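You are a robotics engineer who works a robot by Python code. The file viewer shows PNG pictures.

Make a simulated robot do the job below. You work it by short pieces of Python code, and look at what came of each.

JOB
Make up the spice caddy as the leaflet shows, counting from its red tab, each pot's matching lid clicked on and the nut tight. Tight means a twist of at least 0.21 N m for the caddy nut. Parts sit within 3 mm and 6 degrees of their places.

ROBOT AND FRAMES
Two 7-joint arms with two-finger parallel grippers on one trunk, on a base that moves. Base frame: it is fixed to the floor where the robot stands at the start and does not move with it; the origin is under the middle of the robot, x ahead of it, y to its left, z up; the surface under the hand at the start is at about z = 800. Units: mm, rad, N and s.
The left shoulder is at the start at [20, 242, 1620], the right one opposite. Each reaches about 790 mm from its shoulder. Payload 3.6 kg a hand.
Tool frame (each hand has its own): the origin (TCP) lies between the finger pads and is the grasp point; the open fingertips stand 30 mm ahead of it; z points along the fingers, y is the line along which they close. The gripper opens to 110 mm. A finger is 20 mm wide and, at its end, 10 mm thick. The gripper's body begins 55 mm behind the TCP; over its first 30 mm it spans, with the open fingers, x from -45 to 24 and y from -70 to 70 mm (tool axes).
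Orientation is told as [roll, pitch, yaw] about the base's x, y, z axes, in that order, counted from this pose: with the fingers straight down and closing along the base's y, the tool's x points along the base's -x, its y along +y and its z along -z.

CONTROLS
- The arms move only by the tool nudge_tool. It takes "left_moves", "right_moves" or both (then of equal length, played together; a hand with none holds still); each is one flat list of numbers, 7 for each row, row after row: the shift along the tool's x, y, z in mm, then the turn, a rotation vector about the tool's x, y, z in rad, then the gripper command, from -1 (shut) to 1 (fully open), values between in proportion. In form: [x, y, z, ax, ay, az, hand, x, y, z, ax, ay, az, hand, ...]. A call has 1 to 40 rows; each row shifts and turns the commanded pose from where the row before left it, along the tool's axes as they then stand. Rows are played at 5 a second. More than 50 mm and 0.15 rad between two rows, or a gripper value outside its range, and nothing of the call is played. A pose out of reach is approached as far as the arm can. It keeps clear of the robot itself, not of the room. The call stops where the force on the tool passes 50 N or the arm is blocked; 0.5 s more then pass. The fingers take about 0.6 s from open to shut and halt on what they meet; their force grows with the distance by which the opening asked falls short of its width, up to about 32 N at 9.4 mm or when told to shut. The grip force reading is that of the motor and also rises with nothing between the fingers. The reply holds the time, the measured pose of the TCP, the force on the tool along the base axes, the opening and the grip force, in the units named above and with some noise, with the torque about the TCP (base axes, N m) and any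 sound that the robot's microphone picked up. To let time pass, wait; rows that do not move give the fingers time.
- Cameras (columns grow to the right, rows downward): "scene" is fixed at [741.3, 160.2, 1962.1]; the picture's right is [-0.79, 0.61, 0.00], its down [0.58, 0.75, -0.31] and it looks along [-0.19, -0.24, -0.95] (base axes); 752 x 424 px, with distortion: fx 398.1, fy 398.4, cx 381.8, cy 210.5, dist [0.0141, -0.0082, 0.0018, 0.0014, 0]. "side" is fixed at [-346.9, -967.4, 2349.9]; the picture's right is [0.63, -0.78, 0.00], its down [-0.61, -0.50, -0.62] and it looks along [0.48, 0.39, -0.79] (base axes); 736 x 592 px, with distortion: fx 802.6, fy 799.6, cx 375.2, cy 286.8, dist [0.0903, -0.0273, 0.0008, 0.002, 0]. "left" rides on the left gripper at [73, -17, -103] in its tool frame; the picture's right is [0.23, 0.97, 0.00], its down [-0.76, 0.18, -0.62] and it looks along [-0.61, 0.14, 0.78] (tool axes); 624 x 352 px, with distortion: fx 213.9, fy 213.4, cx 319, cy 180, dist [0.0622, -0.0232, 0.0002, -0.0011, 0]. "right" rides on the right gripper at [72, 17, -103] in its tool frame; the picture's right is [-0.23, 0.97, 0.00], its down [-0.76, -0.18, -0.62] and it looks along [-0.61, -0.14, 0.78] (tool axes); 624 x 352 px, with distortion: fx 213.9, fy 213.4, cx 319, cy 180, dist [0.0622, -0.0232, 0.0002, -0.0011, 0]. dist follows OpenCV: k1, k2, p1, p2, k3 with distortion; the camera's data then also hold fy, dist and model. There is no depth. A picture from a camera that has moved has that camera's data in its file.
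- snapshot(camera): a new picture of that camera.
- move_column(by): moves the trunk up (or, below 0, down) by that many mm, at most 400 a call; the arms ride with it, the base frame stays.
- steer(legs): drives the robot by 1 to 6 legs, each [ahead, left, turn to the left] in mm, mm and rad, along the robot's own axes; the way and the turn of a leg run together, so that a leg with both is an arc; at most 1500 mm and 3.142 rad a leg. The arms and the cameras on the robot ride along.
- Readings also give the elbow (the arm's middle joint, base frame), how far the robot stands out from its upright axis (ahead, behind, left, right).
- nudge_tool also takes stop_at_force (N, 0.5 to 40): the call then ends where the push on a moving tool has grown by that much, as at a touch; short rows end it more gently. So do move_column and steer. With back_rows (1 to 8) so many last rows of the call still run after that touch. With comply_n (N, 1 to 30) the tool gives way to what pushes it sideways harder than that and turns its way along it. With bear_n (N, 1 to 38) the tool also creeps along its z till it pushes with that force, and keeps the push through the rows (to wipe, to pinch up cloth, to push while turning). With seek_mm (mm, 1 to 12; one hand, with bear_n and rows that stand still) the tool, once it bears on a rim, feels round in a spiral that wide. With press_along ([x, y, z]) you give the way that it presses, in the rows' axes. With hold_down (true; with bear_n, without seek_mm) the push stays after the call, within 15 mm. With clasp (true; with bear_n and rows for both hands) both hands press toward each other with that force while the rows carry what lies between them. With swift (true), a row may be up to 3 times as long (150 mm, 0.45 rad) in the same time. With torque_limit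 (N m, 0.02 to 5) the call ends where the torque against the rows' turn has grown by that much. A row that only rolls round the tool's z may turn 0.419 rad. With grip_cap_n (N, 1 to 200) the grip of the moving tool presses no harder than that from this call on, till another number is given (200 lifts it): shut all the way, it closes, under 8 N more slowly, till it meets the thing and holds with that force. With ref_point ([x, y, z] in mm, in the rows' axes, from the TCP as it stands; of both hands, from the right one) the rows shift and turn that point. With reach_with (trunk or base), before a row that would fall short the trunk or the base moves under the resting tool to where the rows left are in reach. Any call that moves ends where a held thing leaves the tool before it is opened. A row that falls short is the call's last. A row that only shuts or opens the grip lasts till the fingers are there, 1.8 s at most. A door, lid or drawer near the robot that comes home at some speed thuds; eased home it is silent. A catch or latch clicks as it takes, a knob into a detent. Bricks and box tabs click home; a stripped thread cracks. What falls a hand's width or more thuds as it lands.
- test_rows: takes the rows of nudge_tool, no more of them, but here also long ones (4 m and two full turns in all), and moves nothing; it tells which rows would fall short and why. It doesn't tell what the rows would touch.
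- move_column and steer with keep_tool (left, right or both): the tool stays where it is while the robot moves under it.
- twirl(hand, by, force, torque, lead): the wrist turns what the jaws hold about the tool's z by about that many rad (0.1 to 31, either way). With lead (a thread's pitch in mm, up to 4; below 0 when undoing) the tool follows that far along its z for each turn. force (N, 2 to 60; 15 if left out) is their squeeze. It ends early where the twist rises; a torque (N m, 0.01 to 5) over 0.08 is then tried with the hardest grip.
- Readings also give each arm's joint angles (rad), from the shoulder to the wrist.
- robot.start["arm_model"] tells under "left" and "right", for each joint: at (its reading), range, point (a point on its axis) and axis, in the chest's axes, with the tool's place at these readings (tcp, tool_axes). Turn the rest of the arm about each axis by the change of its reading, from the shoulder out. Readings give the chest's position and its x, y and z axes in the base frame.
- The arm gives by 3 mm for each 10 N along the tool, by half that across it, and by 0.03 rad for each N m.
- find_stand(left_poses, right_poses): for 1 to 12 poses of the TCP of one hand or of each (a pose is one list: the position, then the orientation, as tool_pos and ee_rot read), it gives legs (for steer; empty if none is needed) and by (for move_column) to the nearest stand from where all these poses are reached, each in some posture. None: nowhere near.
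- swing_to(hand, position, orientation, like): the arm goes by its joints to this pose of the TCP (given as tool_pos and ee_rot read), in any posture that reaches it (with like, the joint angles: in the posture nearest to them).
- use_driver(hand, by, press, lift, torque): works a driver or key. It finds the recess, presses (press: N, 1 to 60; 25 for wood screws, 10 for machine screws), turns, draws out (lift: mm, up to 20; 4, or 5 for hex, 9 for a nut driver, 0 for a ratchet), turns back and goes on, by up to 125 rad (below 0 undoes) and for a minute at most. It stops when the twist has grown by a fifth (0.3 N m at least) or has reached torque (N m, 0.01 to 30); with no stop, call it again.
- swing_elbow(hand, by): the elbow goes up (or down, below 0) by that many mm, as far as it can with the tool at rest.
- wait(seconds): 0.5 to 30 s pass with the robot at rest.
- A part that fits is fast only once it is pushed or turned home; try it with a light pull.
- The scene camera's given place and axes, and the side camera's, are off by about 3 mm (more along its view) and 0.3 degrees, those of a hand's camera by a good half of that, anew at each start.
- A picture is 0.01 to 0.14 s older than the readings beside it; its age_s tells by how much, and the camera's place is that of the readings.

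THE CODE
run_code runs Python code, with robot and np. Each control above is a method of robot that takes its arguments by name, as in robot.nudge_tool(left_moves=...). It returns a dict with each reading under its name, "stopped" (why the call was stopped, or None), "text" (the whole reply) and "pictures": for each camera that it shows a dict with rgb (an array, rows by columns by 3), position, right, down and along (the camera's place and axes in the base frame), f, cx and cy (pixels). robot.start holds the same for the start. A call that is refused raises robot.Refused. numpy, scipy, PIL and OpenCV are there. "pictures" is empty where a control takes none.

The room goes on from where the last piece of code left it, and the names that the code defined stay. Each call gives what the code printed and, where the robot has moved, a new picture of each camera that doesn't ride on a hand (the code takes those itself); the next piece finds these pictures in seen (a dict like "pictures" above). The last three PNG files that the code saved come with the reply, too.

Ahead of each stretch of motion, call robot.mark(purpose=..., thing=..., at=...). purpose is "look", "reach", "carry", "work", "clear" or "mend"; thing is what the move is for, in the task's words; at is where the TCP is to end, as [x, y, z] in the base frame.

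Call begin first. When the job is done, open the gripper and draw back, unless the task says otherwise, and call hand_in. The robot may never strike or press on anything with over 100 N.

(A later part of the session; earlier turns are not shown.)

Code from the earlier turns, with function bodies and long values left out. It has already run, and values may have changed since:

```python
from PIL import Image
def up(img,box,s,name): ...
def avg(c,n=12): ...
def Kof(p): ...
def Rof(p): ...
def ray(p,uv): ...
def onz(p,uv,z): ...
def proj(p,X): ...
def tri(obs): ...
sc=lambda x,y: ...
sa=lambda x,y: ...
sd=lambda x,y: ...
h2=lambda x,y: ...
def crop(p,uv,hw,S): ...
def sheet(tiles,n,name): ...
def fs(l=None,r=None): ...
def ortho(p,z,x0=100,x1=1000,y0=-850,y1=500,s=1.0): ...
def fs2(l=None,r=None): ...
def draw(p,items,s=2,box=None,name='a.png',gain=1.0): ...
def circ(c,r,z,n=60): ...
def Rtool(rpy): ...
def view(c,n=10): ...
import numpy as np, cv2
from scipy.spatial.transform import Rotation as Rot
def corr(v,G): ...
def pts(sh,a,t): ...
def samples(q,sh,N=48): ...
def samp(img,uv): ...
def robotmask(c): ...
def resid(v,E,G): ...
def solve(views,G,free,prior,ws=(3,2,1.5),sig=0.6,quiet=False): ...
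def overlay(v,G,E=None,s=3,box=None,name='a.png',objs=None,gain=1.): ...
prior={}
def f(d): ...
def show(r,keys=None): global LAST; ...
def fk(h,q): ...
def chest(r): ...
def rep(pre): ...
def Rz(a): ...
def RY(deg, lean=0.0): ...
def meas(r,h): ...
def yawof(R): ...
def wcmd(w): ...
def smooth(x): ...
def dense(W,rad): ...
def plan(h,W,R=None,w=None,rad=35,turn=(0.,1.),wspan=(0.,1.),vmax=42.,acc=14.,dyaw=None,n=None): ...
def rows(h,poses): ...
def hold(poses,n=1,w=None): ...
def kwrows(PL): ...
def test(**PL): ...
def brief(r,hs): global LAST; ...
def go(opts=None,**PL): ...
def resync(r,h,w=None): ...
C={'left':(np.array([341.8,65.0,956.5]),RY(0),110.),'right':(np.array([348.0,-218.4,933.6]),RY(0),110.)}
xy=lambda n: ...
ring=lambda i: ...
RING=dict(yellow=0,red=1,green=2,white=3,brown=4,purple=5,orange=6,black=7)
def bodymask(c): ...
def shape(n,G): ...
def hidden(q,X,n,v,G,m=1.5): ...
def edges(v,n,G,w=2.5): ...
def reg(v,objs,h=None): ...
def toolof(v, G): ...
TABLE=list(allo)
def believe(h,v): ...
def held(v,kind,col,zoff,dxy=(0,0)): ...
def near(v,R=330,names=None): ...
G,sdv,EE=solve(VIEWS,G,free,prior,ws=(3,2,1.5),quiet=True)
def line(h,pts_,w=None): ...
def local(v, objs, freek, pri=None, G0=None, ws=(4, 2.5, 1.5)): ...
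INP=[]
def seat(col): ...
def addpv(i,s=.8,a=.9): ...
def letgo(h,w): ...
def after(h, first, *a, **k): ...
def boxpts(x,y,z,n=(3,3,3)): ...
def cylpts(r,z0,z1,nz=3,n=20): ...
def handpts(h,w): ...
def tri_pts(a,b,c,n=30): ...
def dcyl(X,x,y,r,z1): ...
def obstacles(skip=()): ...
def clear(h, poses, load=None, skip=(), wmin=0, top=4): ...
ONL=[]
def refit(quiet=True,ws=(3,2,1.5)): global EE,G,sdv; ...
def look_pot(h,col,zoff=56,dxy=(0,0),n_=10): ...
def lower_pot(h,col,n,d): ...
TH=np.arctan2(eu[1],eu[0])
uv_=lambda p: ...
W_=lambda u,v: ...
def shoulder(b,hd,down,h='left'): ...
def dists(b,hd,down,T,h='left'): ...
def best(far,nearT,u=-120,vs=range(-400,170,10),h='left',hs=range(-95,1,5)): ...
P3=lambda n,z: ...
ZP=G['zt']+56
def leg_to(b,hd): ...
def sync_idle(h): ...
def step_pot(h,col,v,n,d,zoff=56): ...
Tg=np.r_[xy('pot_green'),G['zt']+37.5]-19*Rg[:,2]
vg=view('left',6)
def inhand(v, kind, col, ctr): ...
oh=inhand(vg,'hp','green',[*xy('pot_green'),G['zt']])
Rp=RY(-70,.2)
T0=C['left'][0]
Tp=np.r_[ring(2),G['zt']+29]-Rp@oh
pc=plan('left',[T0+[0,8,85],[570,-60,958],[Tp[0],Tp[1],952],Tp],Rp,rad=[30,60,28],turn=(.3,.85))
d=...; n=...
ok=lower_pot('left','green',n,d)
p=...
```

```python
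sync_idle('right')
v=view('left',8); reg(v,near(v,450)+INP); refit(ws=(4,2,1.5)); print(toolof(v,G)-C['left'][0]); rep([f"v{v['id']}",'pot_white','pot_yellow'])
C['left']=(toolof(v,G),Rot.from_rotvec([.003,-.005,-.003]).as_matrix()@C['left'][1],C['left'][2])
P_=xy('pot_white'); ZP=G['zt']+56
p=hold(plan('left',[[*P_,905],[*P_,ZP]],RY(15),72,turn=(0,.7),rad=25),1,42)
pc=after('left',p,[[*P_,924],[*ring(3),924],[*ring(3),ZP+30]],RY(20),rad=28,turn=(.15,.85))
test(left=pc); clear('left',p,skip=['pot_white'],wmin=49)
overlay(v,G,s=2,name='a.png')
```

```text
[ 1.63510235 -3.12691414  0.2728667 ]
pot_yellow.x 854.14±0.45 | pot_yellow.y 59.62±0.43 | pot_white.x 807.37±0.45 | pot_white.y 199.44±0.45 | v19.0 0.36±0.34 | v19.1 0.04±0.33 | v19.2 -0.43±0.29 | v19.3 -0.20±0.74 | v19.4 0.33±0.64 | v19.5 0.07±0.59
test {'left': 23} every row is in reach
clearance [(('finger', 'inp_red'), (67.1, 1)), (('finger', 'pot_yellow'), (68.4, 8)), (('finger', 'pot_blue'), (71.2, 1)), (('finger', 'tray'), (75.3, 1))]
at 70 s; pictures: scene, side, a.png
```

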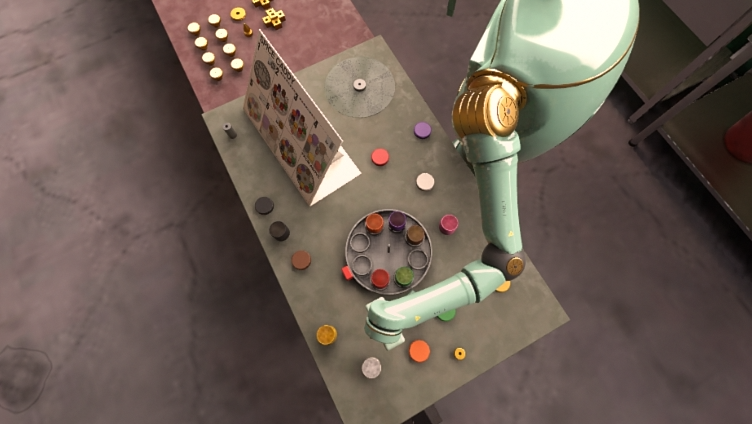

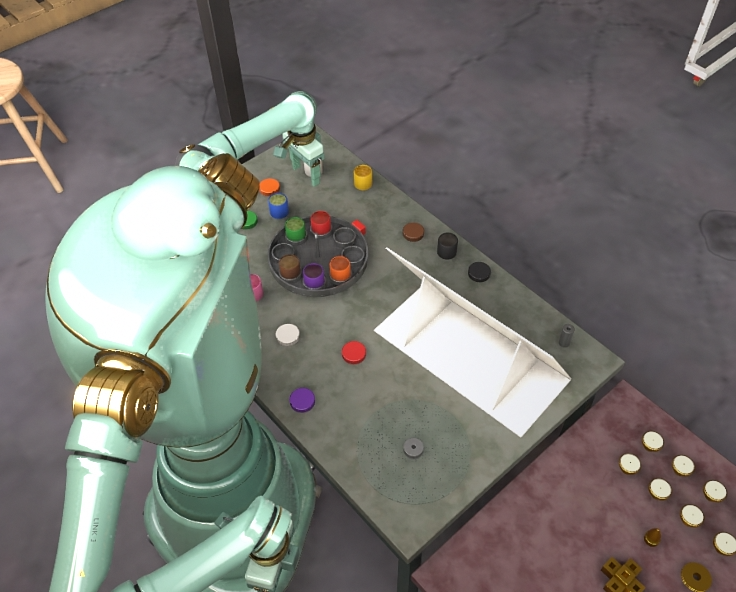

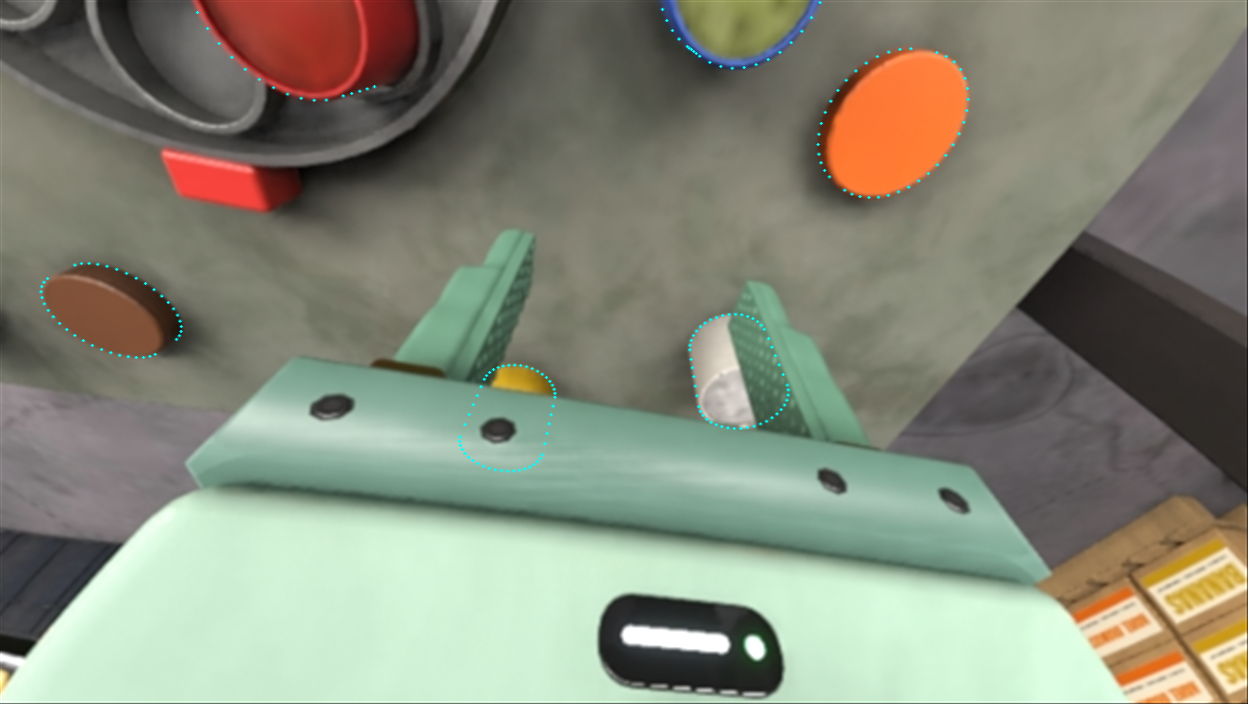

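```python
def grip_check(h,col,kind='hp',lo=46,hi=51):
    w=LAST[h+'_grip_width']; n0=('pot_' if kind=='hp' else 'lid_')+col
    if not lo<w<hi: print('GRIP?',w); return None
    vg=view(h,6); TABLE.remove(n0); reg(vg,near(vg,300)+INP+ONL); vg['occ']=[n0]+INP+ONL+near(vg,300); refit()
    oh=inhand(vg,kind,col,[*xy(n0),G['zt']]); print('in hand',oh.round(1),'tool-cmd',(toolof(vg,G)-C[h][0]).round(1),[e['n'] for e in EE[-1]])
    return oh
def carry_pot(h,col,oh,Rp,via=(),zc=924,turn=(.15,.85),rad=28):
    Tp=np.r_[ring(RING[col]),G['zt']+29]-Rp@oh; T0=C[h][0]
    pc=plan(h,[[T0[0],T0[1],zc],*via,[Tp[0],Tp[1],zc],Tp],Rp,rad=rad,turn=turn)
    if test(**{h:pc}) and clear(h,pc,(25,56,8),wmin=49,skip=['tray'])>6:
        robot.mark(purpose='carry',thing=col+' pot',at=list(Tp-[0,0,21]))
        go(**{h:pc}); o=Rp@oh
        return look_pot(h,col,-o[2],o[:2])
robot.mark(purpose='reach',thing='white pot',at=[*P_,ZP])
r=go(left=p)
oh=grip_check('left','white')
if oh is not None: v,n,d=carry_pot('left','white',oh,RY(22),zc=927)
```

```text
left: pos [807.1 198.9 855.4] err [-0.3 -0.5  0.1] rot err [-0. -3. -3.] yaw 14.8 F [-0.5, 0.2, 0.4] T [-0.03, 0.01, 0.04] w 48.3 gf 21.9 elbow [534.8, 119.8, 1118.6] q [-0.421, 0.951, 1.014, 0.641, 1.422, -1.635, 0.562]
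t 72.9 chest [96.1, -136.6, 1268.4] stopped None ["left joints allow a turn about the tool's z of: [3.491, -2.443]"]
in hand [-1.5  0.3 55.6] tool-cmd [-1.2 -0.4 -0.3] ['lid_orange', 'pot_yellow']
test {'left': 15} every row is in reach
clearance [(('load', 'inp_green'), (10.4, 13)), (('load', 'inp_brown'), (16.6, 14)), (('finger', 'inp_brown'), (18.1, 15)), (('load', 'pot_blue'), (23.5, 9))]
left: pos [523.3  46.5 884.5] err [-0.6 -1.6  0.6] rot err [ 1. -6.  0.] yaw 22.0 F [0.0, 0.1, 0.1] T [-0.02, -0.02, -0.02] w 48.3 gf 21.2 elbow [262.7, 175.1, 1059.7] q [-0.801, 0.065, 0.967, 2.318, 1.44, -2.098, 1.625]
t 76.4 chest [95.8, -137.3, 1266.0] stopped None ["left joints allow a turn about the tool's z of: [4.712, -1.396]"]
tool-cmd [-0.8 -0.6 -1.2] pot-tool [  1.3   0.9 -55.8] pot-ring [-0.78 -0.49] over ring 7.3 edges {'lid_yellow': 28, 'lid_green': 22, 'inp_purple': 12, 'inp_orange': 15, 'inp_brown': 31, 'ring0': 20, 'ring3': 20, 'ring7': 43, 'rim': 18, 'hp21_white': 39}
at 76 s; pictures: scene, side, a.png
```

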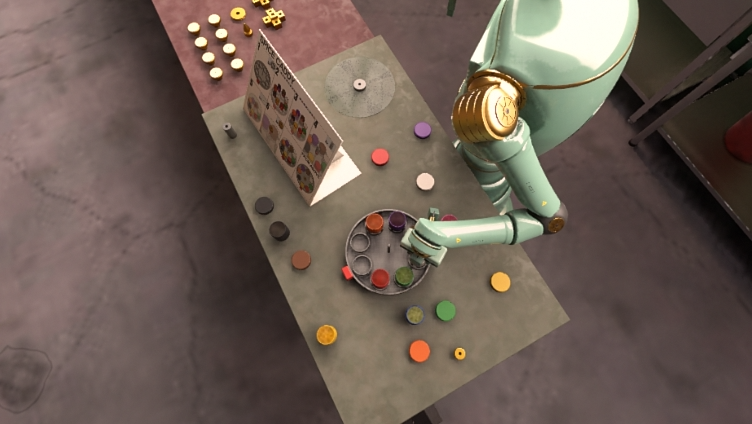

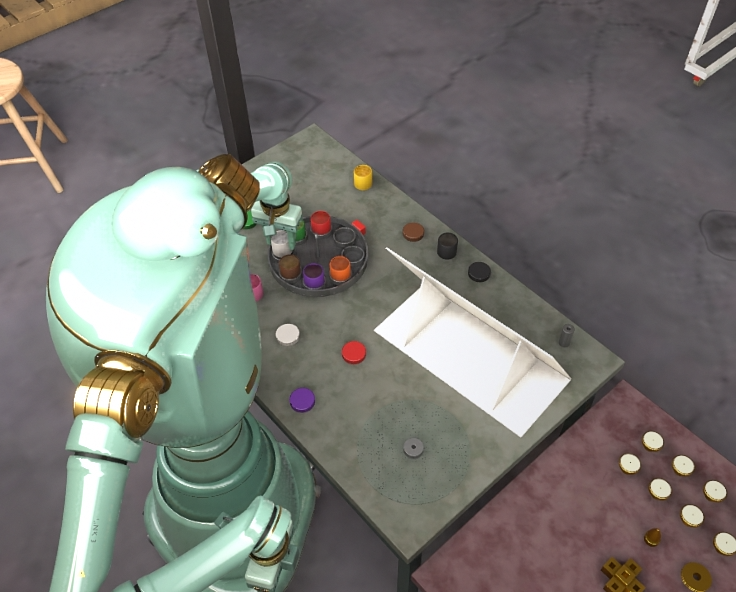

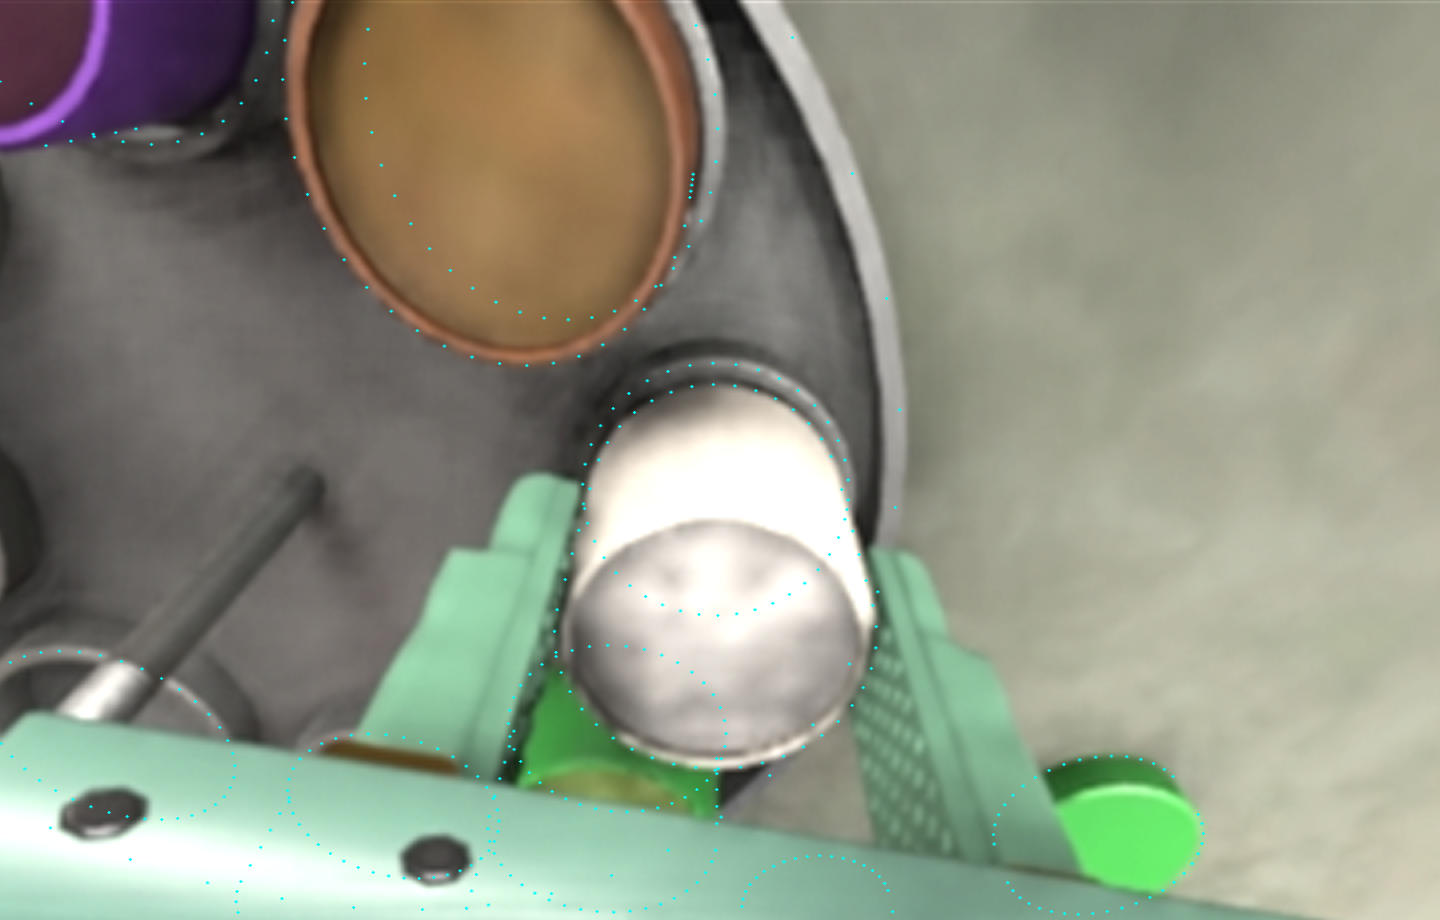

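```python
def fetch_pot(h,prevcol,col,R,z=925,via=(),turn=(.15,.8),rad=25):
    t=C[h][0][:2]; P_=xy('pot_'+col); ZP=G['zt']+56
    p=hold(after(h,letgo(h,62),[[*t,z],*via,[*P_,min(z,912)],[*P_,ZP]],R,72,turn=turn,wspan=(.2,.6),rad=rad),1,42)
    if test(**{h:p}) and clear(h,p,skip=['inp_'+prevcol,'pot_'+col],wmin=49)>3:
        robot.mark(purpose='reach',thing=col+' pot',at=[*P_,ZP]); go(**{h:p})
        return grip_check(h,col)
ok=lower_pot('left','white',n,d)
if ok:
    seat('white')
    oh=fetch_pot('left','white','yellow',RY(-30),z=930)
    if oh is not None: v,n,d=carry_pot('left','yellow',oh,RY(-50),zc=915)
```

```text
left: pos [523.8  48.8 863.8] err [-0.1  0.9  4.1] rot err [ 1. -6.  0.] yaw 22.0 F [-0.1, 0.3, 0.7] T [0.03, 0.02, -0.02] w 48.3 gf 21.5 elbow [257.8, 167.6, 1048.7] q [-0.766, 0.04, 0.942, 2.262, 1.36, -2.046, 1.55]
t 78.4 chest [95.7, -137.3, 1266.1] stopped stopped in row 7 (left hand): the force on the tool changed by as much as was asked; the commanded pose now lies on the row's line, as far along as the tool got ["left joints allow a turn about the tool's z of: [4.712, -1.396]", "stopped in row 7 (left hand): the force on the tool changed by as much as was asked; the commanded pose now lies on the row's line, as far along as the tool got"]
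expected floor at 863.2 got 863.8
test {'left': 18} every row is in reach
clearance [(('finger', 'tray'), (7.4, 1)), (('finger', 'inp_brown'), (16.9, 1)), (('finger', 'post'), (28.7, 6)), (('finger', 'inp_green'), (33.9, 1))]
left: pos [855.7  60.7 855.7] err [1.1 1.1 0.6] rot err [ 4.  3. -3.] yaw -30.2 F [-0.3, -0.4, -1.0] T [0.04, -0.03, 0.0] w 48.3 gf 19.4 elbow [571.9, 51.8, 1110.8] q [0.024, 1.009, 0.613, 0.639, 1.335, -1.684, 0.044]
t 83.3 chest [96.1, -137.2, 1266.3] stopped None ["left joints allow a turn about the tool's z of: [2.967, -2.967]"]
in hand [ 0.6  0.  55.1] tool-cmd [ 1.  -0.2 -1.1] ['lid_brown']
test {'left': 11} every row is in reach
clearance [(('load', 'inp_red'), (16.4, 9)), (('finger', 'inp_red'), (26.2, 11)), (('finger', 'post'), (53.9, 11)), (('finger', 'inp_orange'), (57.6, 11))]
left: pos [664.  -36.6 882.7] err [-0.1 -0.2 -0.5] rot err [1. 1. 3.] yaw -49.8 F [-0.2, 0.8, -0.6] T [0.0, -0.02, -0.02] w 48.3 gf 19.3 elbow [436.0, 142.0, 1045.4] q [-0.508, 0.574, 0.784, 1.916, 1.555, -2.154, 0.613]
t 85.9 chest [96.0, -137.3, 1266.2] stopped None ["left joints allow a turn about the tool's z of: [3.491, -2.269]"]
tool-cmd [ 0.7  0.5 -0.6] pot-tool [ -0.5   0.3 -55. ] pot-ring [0.55 0.33] over ring 8.2 edges {'inp_orange': 32, 'inp_red': 32, 'ring0': 21, 'ring1': 12, 'ring6': 24, 'ring7': 33, 'hp23_yellow': 47}
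at 86 s; pictures: scene, side, a.png
```

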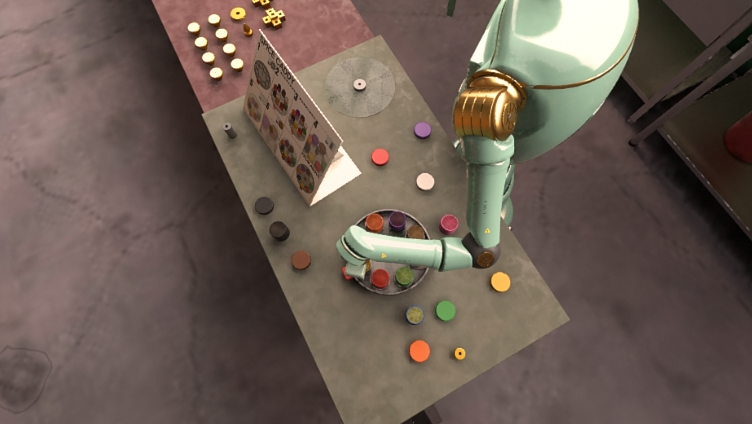

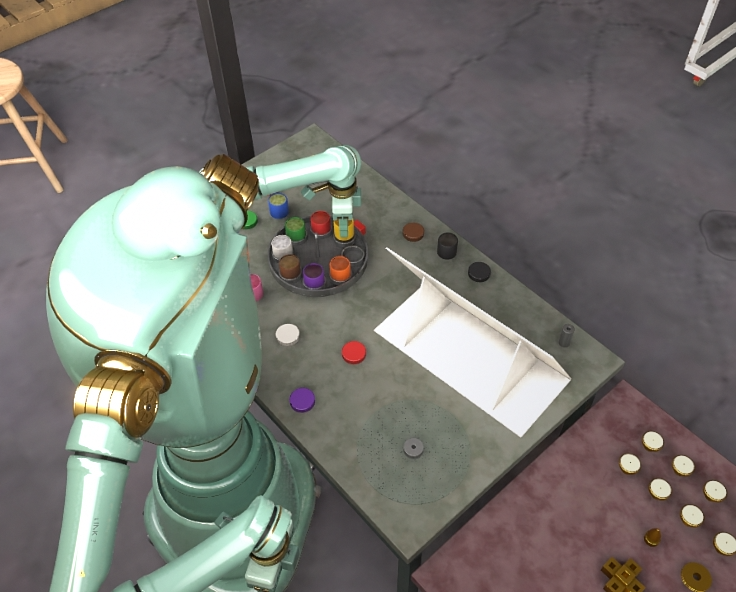

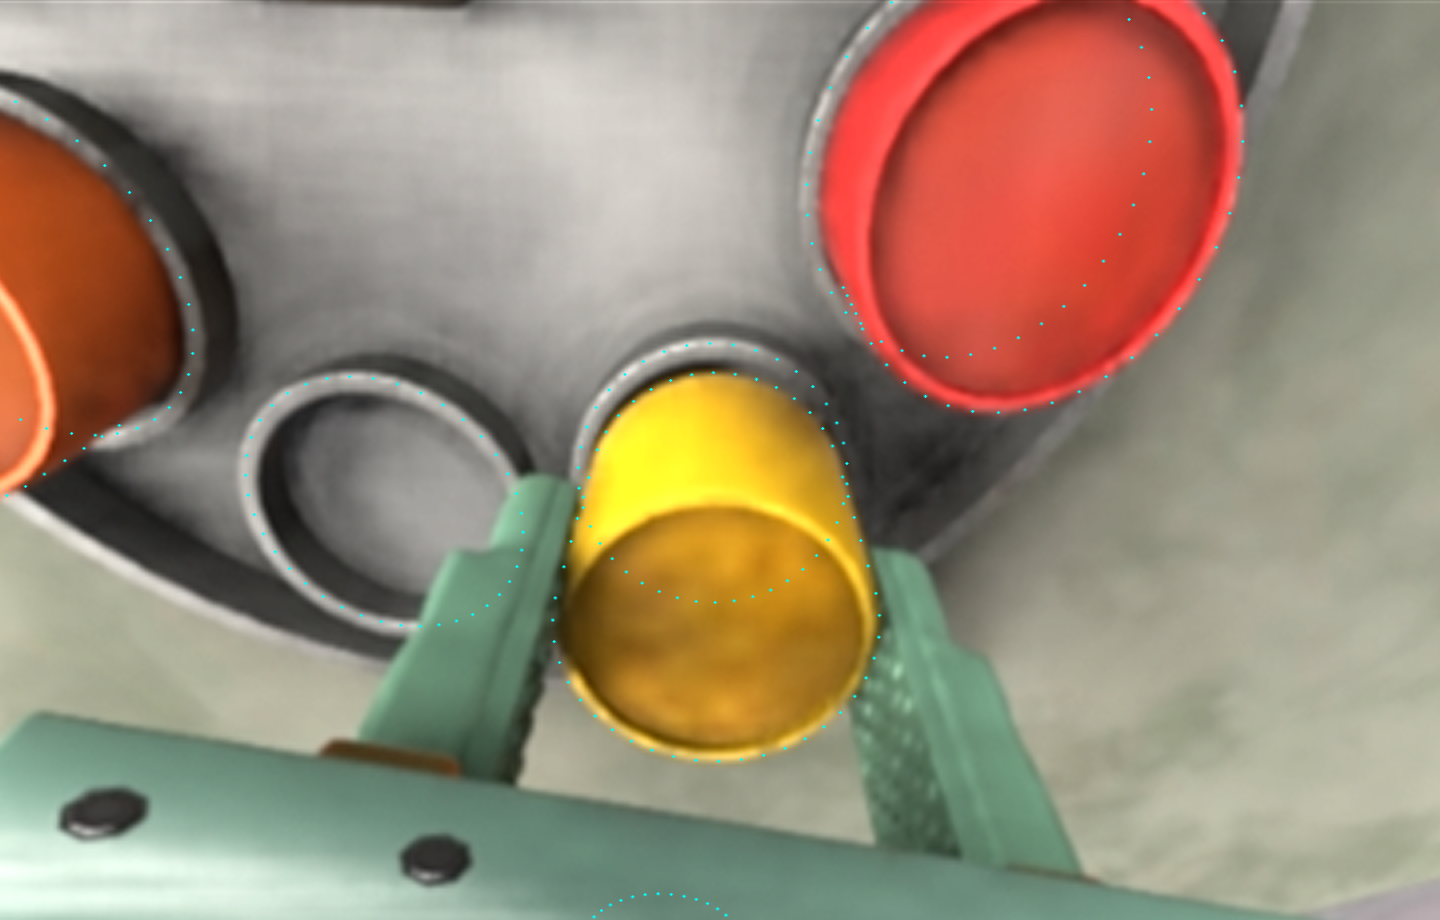

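```python
ok=lower_pot('left','yellow',n,d)
if ok:
    seat('yellow')
    oh=fetch_pot('left','yellow','black',RY(-10),z=910)
    if oh is not None: v,n,d=carry_pot('left','black',oh,RY(22),zc=915)
```

```text
left: pos [664.7 -36.3 862.6] err [ 0.5 -0.   4. ] rot err [1. 1. 3.] yaw -49.8 F [0.2, -0.3, 1.6] T [0.01, 0.04, -0.03] w 48.3 gf 19.4 elbow [431.3, 136.3, 1034.8] q [-0.48, 0.543, 0.752, 1.873, 1.473, -2.096, 0.546]
t 87.9 chest [95.7, -137.3, 1266.2] stopped stopped in row 7 (left hand): the force on the tool changed by as much as was asked; the commanded pose now lies on the row's line, as far along as the tool got ["left joints allow a turn about the tool's z of: [3.491, -5.061]", "stopped in row 7 (left hand): the force on the tool changed by as much as was asked; the commanded pose now lies on the row's line, as far along as the tool got"]
expected floor at 862.1 got 862.6
test {'left': 16} every row is in reach
clearance [(('finger', 'tray'), (6.5, 1)), (('finger', 'inp_red'), (24.8, 2)), (('finger', 'lid_black'), (32.1, 15)), (('finger', 'lid_brown'), (33.5, 15))]
left: pos [ 796.4 -265.6  854.1] err [-1.7 -2.2 -0.8] rot err [ 5.  1. -3.] yaw -10.2 F [-1.0, 1.0, 1.3] T [-0.01, 0.03, 0.01] w 48.3 gf 19.2 elbow [569.9, -88.5, 1077.6] q [0.609, 0.74, -0.07, 0.894, 1.251, -1.857, 1.143]
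t 92.6 chest [95.8, -137.3, 1266.5] stopped None ["left joints allow a turn about the tool's z of: [4.189, -1.92]"]
in hand [-1.4  0.3 56.3] tool-cmd [-1.  -1.  -0.3] ['lid_black', 'lid_brown']
test {'left': 12} every row is in reach
clearance [(('load', 'inp_orange'), (15.9, 12)), (('load', 'inp_yellow'), (18.8, 12)), (('finger', 'inp_yellow'), (21.0, 12)), (('finger', 'inp_orange'), (31.8, 12))]
left: pos [624.9 -92.4 883.5] err [-2.6  1.8 -0.7] rot err [ 2. -1. -1.] yaw 21.9 F [0.2, 0.0, -0.1] T [0.0, 0.0, 0.02] w 48.3 gf 19.6 elbow [453.4, 138.5, 1055.1] q [-0.511, 0.642, 0.588, 2.056, 1.545, -2.117, 2.117]
t 95.6 chest [95.9, -137.3, 1265.9] stopped None ["left joints allow a turn about the tool's z of: [5.061, -0.873]"]
tool-cmd [-2.6  2.  -1.8] pot-tool [  0.5   0.2 -56. ] pot-ring [-3.16  1.31] over ring 7.1 edges {'lid_green': 43, 'pot_blue': 18, 'inp_purple': 11, 'inp_orange': 36, 'inp_brown': 10, 'inp_green': 20, 'inp_white': 27, 'ring1': 12, 'ring2': 26, 'ring3': 13, 'ring4': 11, 'ring7': 14, 'rim': 11, 'hp25_black': 38}
at 96 s; pictures: scene, side, a.png
```

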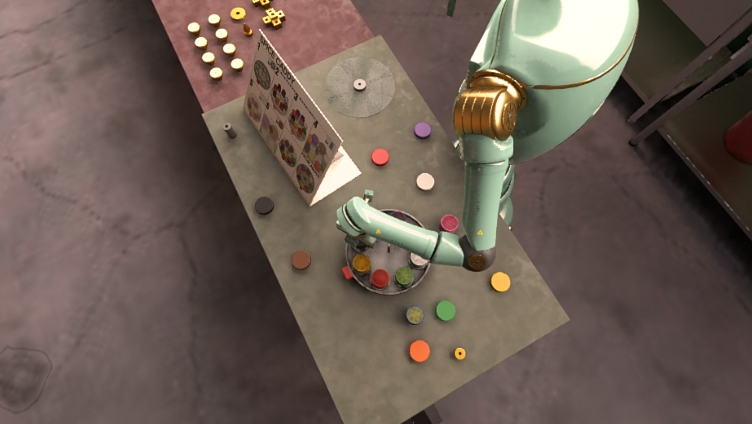

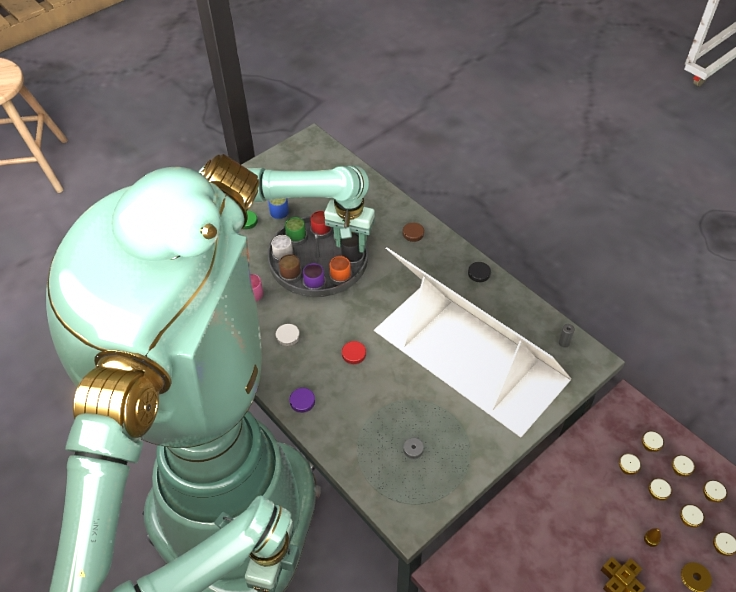

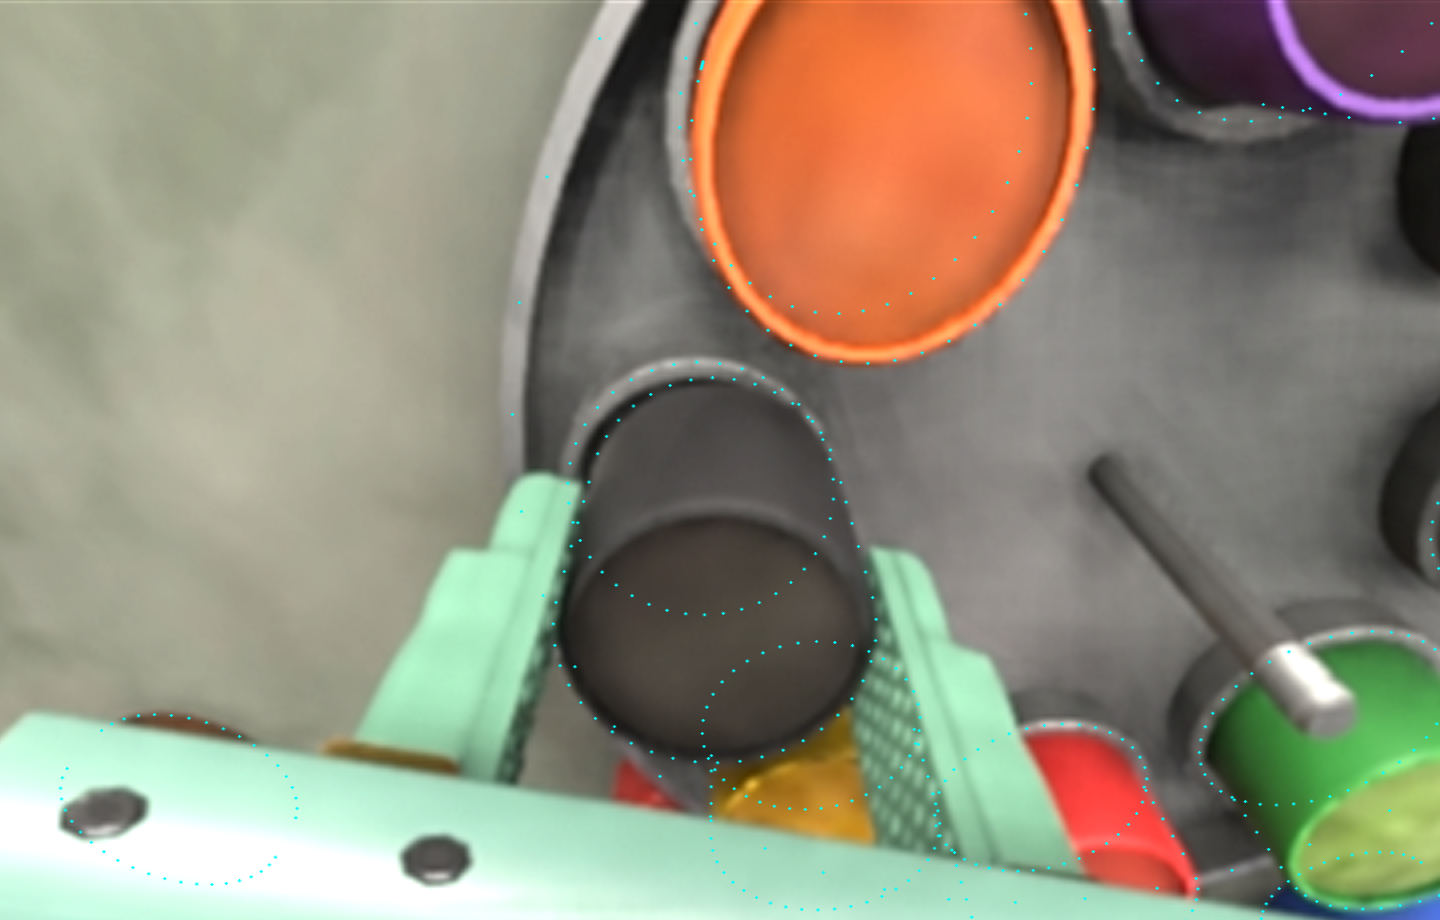

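```python
d=d+np.array([.3,.1])
v,n,d=step_pot('left','black',v,n,d)
overlay(v,G,s=7,box=(240,60,400,210),name='a.png',gain=2.5)
if np.linalg.norm(d)<1.5:
    ok=lower_pot('left','black',n,d+np.array([.2,.1]))
    if ok: seat('black')
```

```text
left: pos [629.1 -96.4 879.6] err [ 1.4 -2.8  0.8] rot err [ 2. -1. -3.] yaw 21.8 F [-0.6, 0.3, 0.2] T [0.04, 0.02, -0.02] w 48.3 gf 19.0 elbow [455.8, 133.5, 1050.6] q [-0.494, 0.646, 0.574, 2.035, 1.534, -2.11, 2.107]
t 96.3 chest [96.0, -137.4, 1265.9] stopped None ["left joints allow a turn about the tool's z of: [5.061, -0.873]"]
tool-cmd [ 0.8 -1.4  0.4] pot-tool [ -1.    0.1 -54.5] pot-ring [-0.93 -1.59] over ring 5.5 edges {'lid_green': 43, 'pot_blue': 20, 'inp_purple': 11, 'inp_orange': 32, 'inp_green': 21, 'inp_white': 23, 'ring1': 13, 'ring2': 25, 'ring3': 12, 'ring4': 11, 'ring7': 18, 'rim': 10, 'hp26_black': 39}
at 96 s; pictures: scene, side, a.png
```

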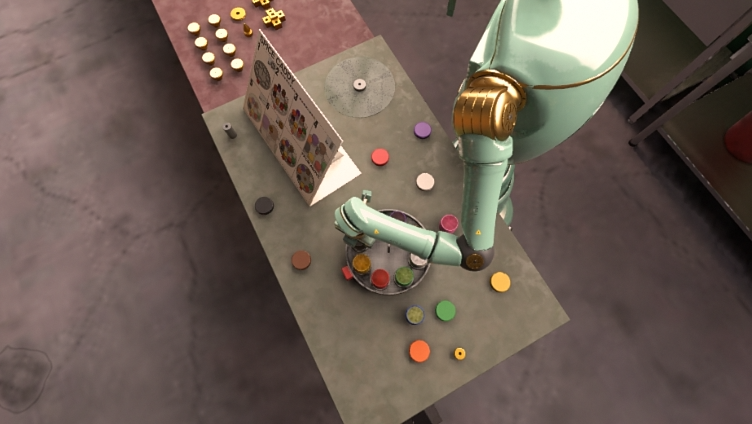

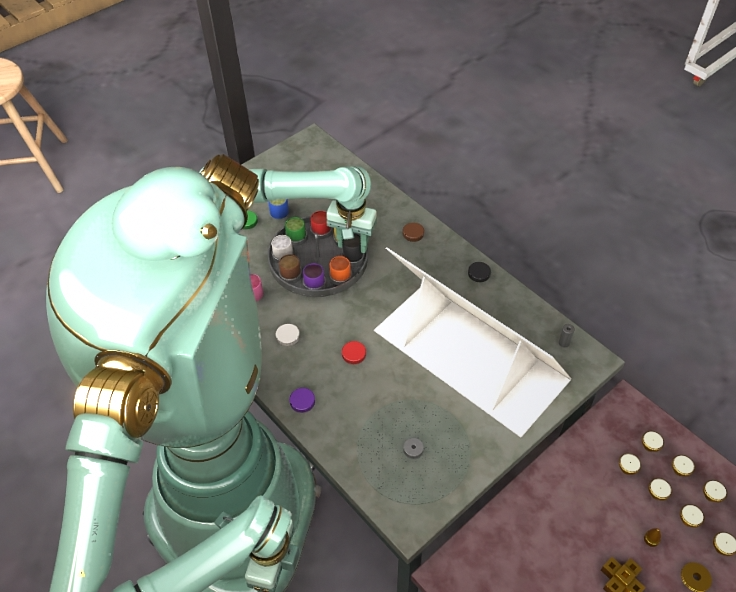

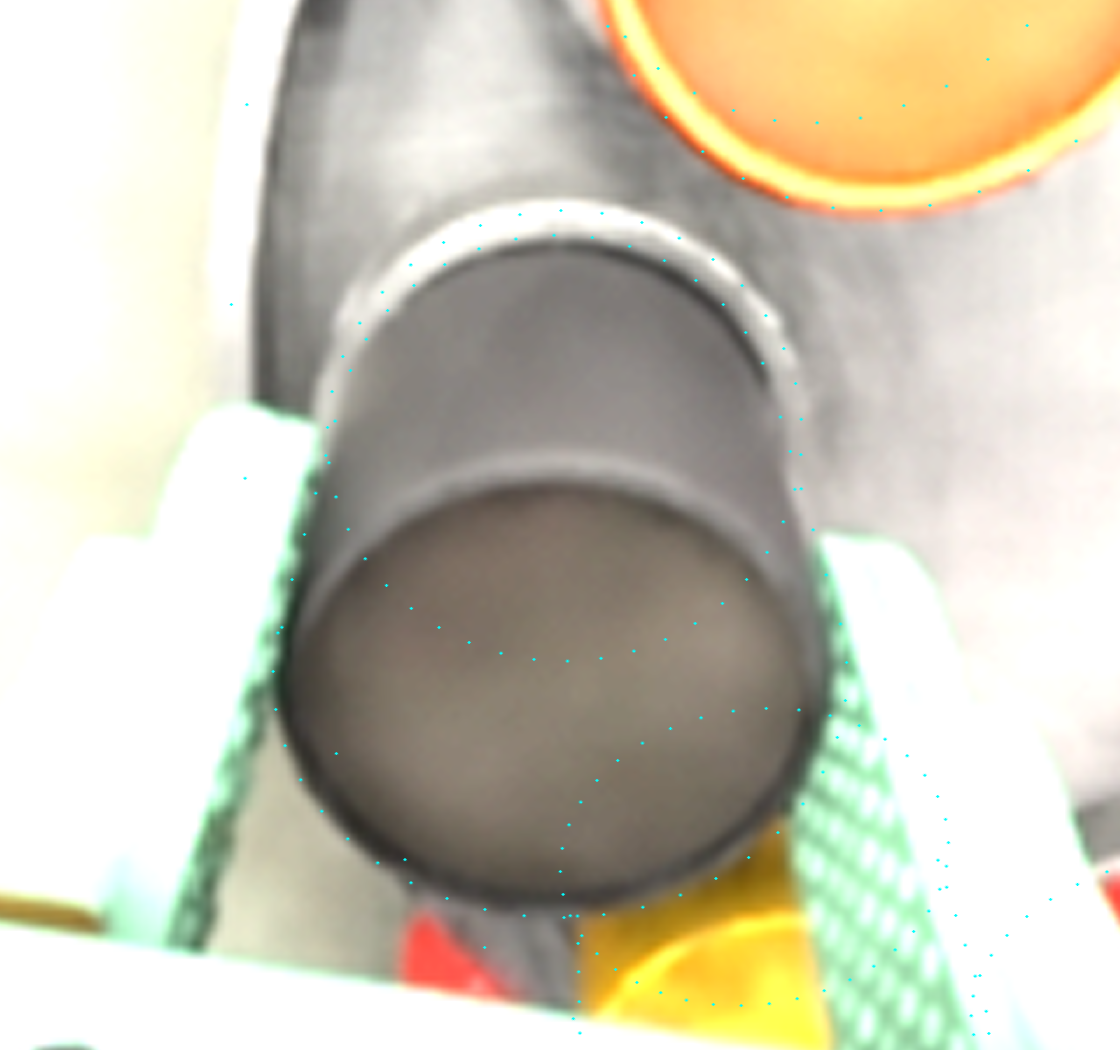

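```python
v['occ']=list(v['objs']); v['objs'].remove(n); refit(); believe('left',v)
X=toolof(v,G)+[.9,.35,-56.1]
for k,x in zip('xyz',X): G[f'{n}.{k}']=x; prior[f'{n}.{k}']=(x,.1)
d=X[:2]-ring(7); print(d)
ok=lower_pot('left','black',n,d*.7)
if ok: seat('black')
```

```text
[ 0.98617633 -1.36917565]
left: pos [628.9 -94.6 862.8] err [ 1.1 -0.6  3.1] rot err [ 4. -3. -1.] yaw 21.9 F [1.0, 0.6, 2.2] T [0.04, -0.01, 0.02] w 48.3 gf 19.5 elbow [446.6, 128.4, 1039.7] q [-0.466, 0.604, 0.555, 1.993, 1.466, -2.08, 2.046]
t 98.3 chest [95.7, -137.3, 1265.9] stopped stopped in row 6 (left hand): the force on the tool changed by as much as was asked; the commanded pose now lies on the row's line, as far along as the tool got ["left joints allow a turn about the tool's z of: [5.061, -4.014]", "stopped in row 6 (left hand): the force on the tool changed by as much as was asked; the commanded pose now lies on the row's line, as far along as the tool got"]
expected floor at 863.2 got 862.8
at 98 s; pictures: scene, side
```

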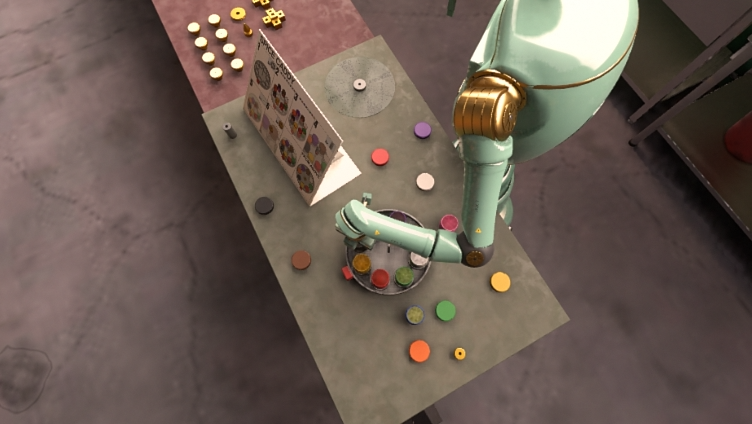

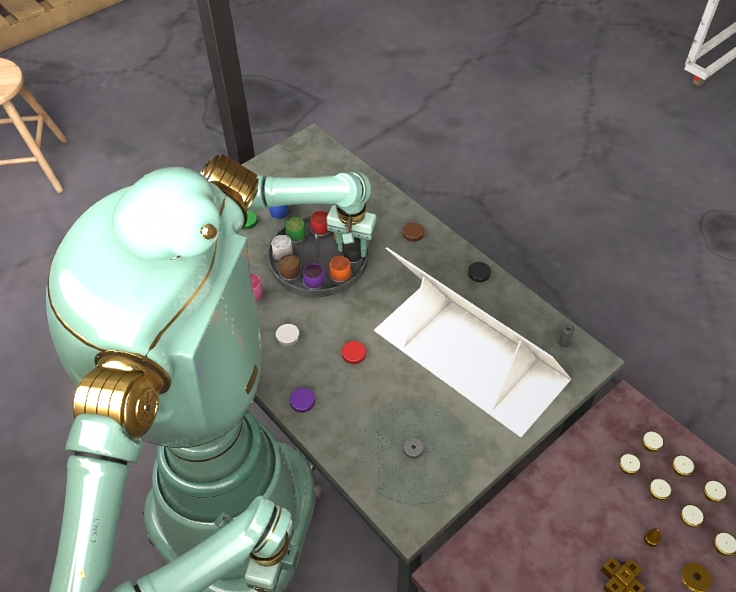

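```python
ZL=lambda:G['zt']+33.
def to_lid(h,col,R,z=925,via=(),turn=(.15,.8),rad=25,skip=(),first=None,run=True,zin=None):
    t=C[h][0][:2]; P_=xy('lid_'+col)
    p=after(h,first,[[*t,z],*via,[*P_,zin or min(z,905)],[*P_,ZL()+16]],R,74,turn=turn,wspan=(.2,.6),rad=rad) if first else plan(h,[*via,[*P_,zin or min(z,905)],[*P_,ZL()+16]],R,74,turn=turn,wspan=(.2,.6),rad=rad)
    ok=test(**{h:p}) and clear(h,p,skip=list(skip)+['lid_'+col],wmin=49)>3
    if ok and run:
        robot.mark(purpose='reach',thing=col+' lid',at=[*P_,ZL()]); go(**{h:p})
        v=view(h,8); reg(v,near(v,300)+INP+ONL); refit(ws=(4,2,1.5)); print('tool-cmd',(toolof(v,G)-C[h][0]).round(1),'lid-tool',(xy('lid_'+col)-toolof(v,G)[:2]).round(1),{e['n']:len(e['a']) for e in EE[-1]})
        believe(h,v); overlay(v,G,s=2,name='a.png'); return v
    return ok
for col,ps in [('yellow',-60),('green',-8)]:
    to_lid('left',col,RY(ps),z=930,first=letgo('left',62),skip=['inp_black'],run=False)
v=to_lid('left','orange',RY(-8),z=930,first=letgo('left',62),skip=['inp_black'])
```

```text
test {'left': 21} left hand would fall short: row 17, 18 (row 17: the arm would meet the robot's body; short by 4.0 mm and 0.0 rad; another posture of the arm reaches the last pose; with reach_with the robot looks for a place from which the rows are in reach)
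test {'left': 16} every row is in reach
clearance [(('finger', 'tray'), (7.1, 1)), (('finger', 'post'), (16.3, 8)), (('finger', 'inp_yellow'), (19.4, 1)), (('finger', 'inp_green'), (25.6, 11))]
test {'left': 17} every row is in reach
clearance [(('finger', 'tray'), (7.1, 1)), (('finger', 'pot_blue'), (15.5, 17)), (('finger', 'inp_yellow'), (19.4, 1)), (('finger', 'inp_red'), (30.3, 10))]
left: pos [682.  246.5 846.5] err [ 2.2  0.2 -1.4] rot err [-3. -2. -0.] yaw -8.0 F [-0.2, -1.3, -0.3] T [0.01, 0.01, -0.02] w 73.9 gf 0.1 elbow [406.0, 163.4, 1052.5] q [-0.565, 0.468, 1.407, 1.26, 1.353, -1.946, 0.264]
t 102.4 chest [95.9, -137.2, 1265.9] stopped None ["left joints allow a turn about the tool's z of: [3.316, -4.189]"]
tool-cmd [ 1.5  0.8 -1.4] lid-tool [-1.3 -0.8] {'lid_orange': 45, 'pot_blue': 35}
at 102 s; pictures: scene, side, a.png
```

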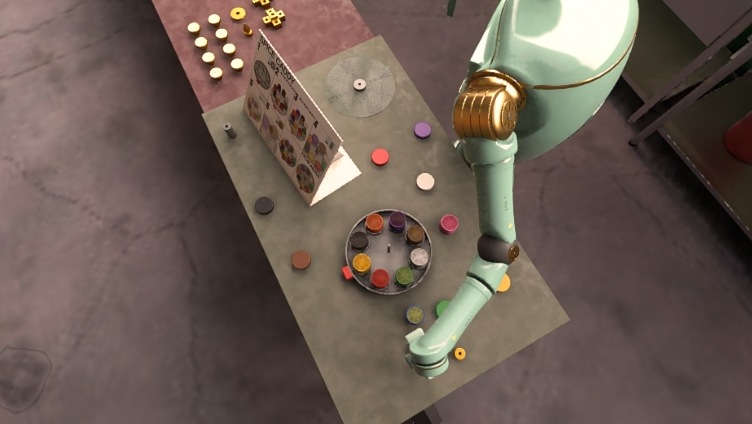

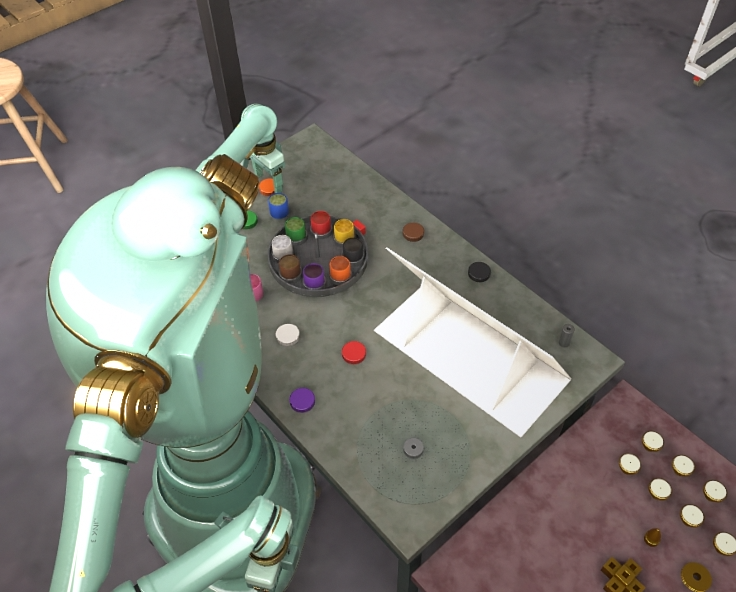

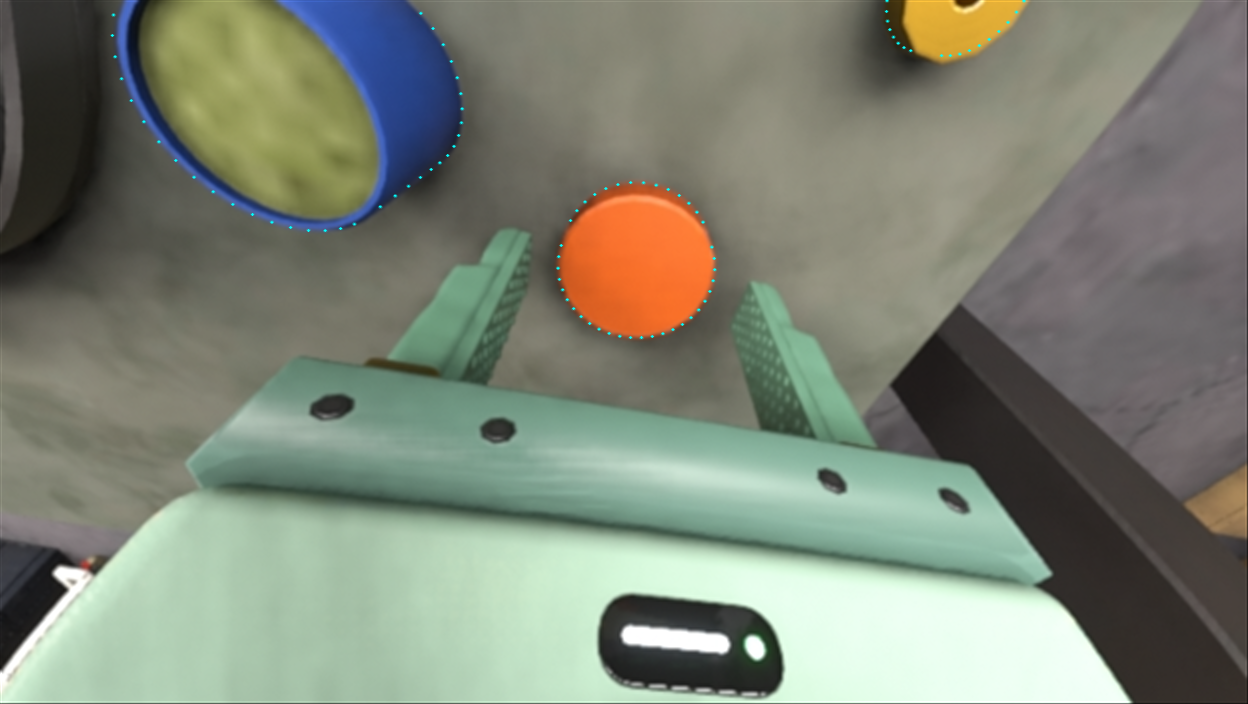

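```python
ZTOP=lambda:G['zt']+G['hf']+G['hp']
def grip_lid(h,col):
    P_=xy('lid_'+col); p0=C[h][0]; tgt=np.r_[p0[:2]+(P_-p0[:2])*.8,ZL()]
    go(**{h:hold(plan(h,[tgt],acc=6),1,44)})
    return grip_check(h,col,'hl',51,57)
def look_lid(h,col,o):
    v=view(h,10); reg(v,near(v)+INP+ONL+['rim']); n=held(v,'hl',col,-o[2],o[:2])
    prior[n+'.z']=(prior[n+'.z'][0],1.); refit(ws=(4,2,1.5))
    d=xy(n)-xy('inp_'+col); print('tool-cmd',(toolof(v,G)-C[h][0]).round(1),'lid-tool',(np.r_[xy(n),G[n+'.z']]-toolof(v,G)).round(1),'was',o.round(1),'lid-pot',d.round(2),'pot-ring',(xy('inp_'+col)-ring(RING[col])).round(2),'over pot',round(G[n+'.z']-ZTOP(),1),'edges',{e['n']:len(e['a']) for e in EE[-1]})
    overlay(v,G,s=4,box=(140,0,500,230),name='a.png',gain=1.2); believe(h,v); return v,n,d
def carry_lid(h,col,oh,Rp,via=(),zc=928,turn=(.2,.85),rad=28,z0=None):
    Tp=np.r_[xy('inp_'+col),ZTOP()+7]-Rp@oh; T0=C[h][0]
    pc=plan(h,[[T0[0],T0[1],z0 or zc],*via,[Tp[0],Tp[1],zc],Tp],Rp,rad=rad,turn=turn)
    if test(**{h:pc}) and clear(h,pc,(28,33,21),wmin=54,skip=['inp_'+col])>5:
        robot.mark(purpose='carry',thing=col+' lid',at=list(Tp-[0,0,16]))
        go(**{h:pc})
        return look_lid(h,col,Rp@oh)
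oh=grip_lid('left','orange')
if oh is not None: v,n,d=carry_lid('left','orange',oh,RY(-8),zc=932)
```

```text
left: pos [681.4 246.2 833. ] err [ 1.2 -0.3  1.2] rot err [-4. -4. -0.] yaw -8.0 F [0.3, 0.1, 0.5] T [-0.01, 0.02, 0.01] w 54.2 gf 32.2 elbow [408.8, 158.1, 1045.7] q [-0.548, 0.468, 1.388, 1.223, 1.316, -1.892, 0.227]
t 104.1 chest [96.0, -137.2, 1265.9] stopped None ["left joints allow a turn about the tool's z of: [3.142, -4.014]"]
in hand [ 1.4 -0.1 33.6] tool-cmd [ 1.1 -0.6  0.3] ['pot_blue', 'nut']
test {'left': 16} every row is in reach
clearance [(('load', 'inp_black'), (15.0, 16)), (('load', 'post'), (15.2, 11)), (('load', 'inp_purple'), (17.6, 16)), (('finger', 'post'), (17.9, 13))]
left: pos [ 562.1 -109.5  897.1] err [-2.6 -0.7  1.1] rot err [-3. -2. -0.] yaw -8.0 F [0.6, 0.3, -0.6] T [0.03, 0.03, 0.02] w 54.2 gf 32.3 elbow [430.0, 145.3, 1049.1] q [-0.559, 0.59, 0.518, 2.279, 1.559, -2.217, 1.822]
t 107.8 chest [96.0, -137.4, 1265.5] stopped None ["left joints allow a turn about the tool's z of: [4.712, -1.047]"]
tool-cmd [-1.7 -0.4  0.5] lid-tool [ -1.4  -0.1 -33.1] was [ -1.4   0.1 -33.6] lid-pot [-1.71 -0.54] pot-ring [0.36 0.25] over pot 8.1 edges {'pot_blue': 39, 'inp_purple': 31, 'inp_brown': 23, 'inp_red': 13, 'inp_green': 22, 'inp_white': 25, 'rim': 18, 'hl29_orange': 29}
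at 108 s; pictures: scene, side, a.png
```

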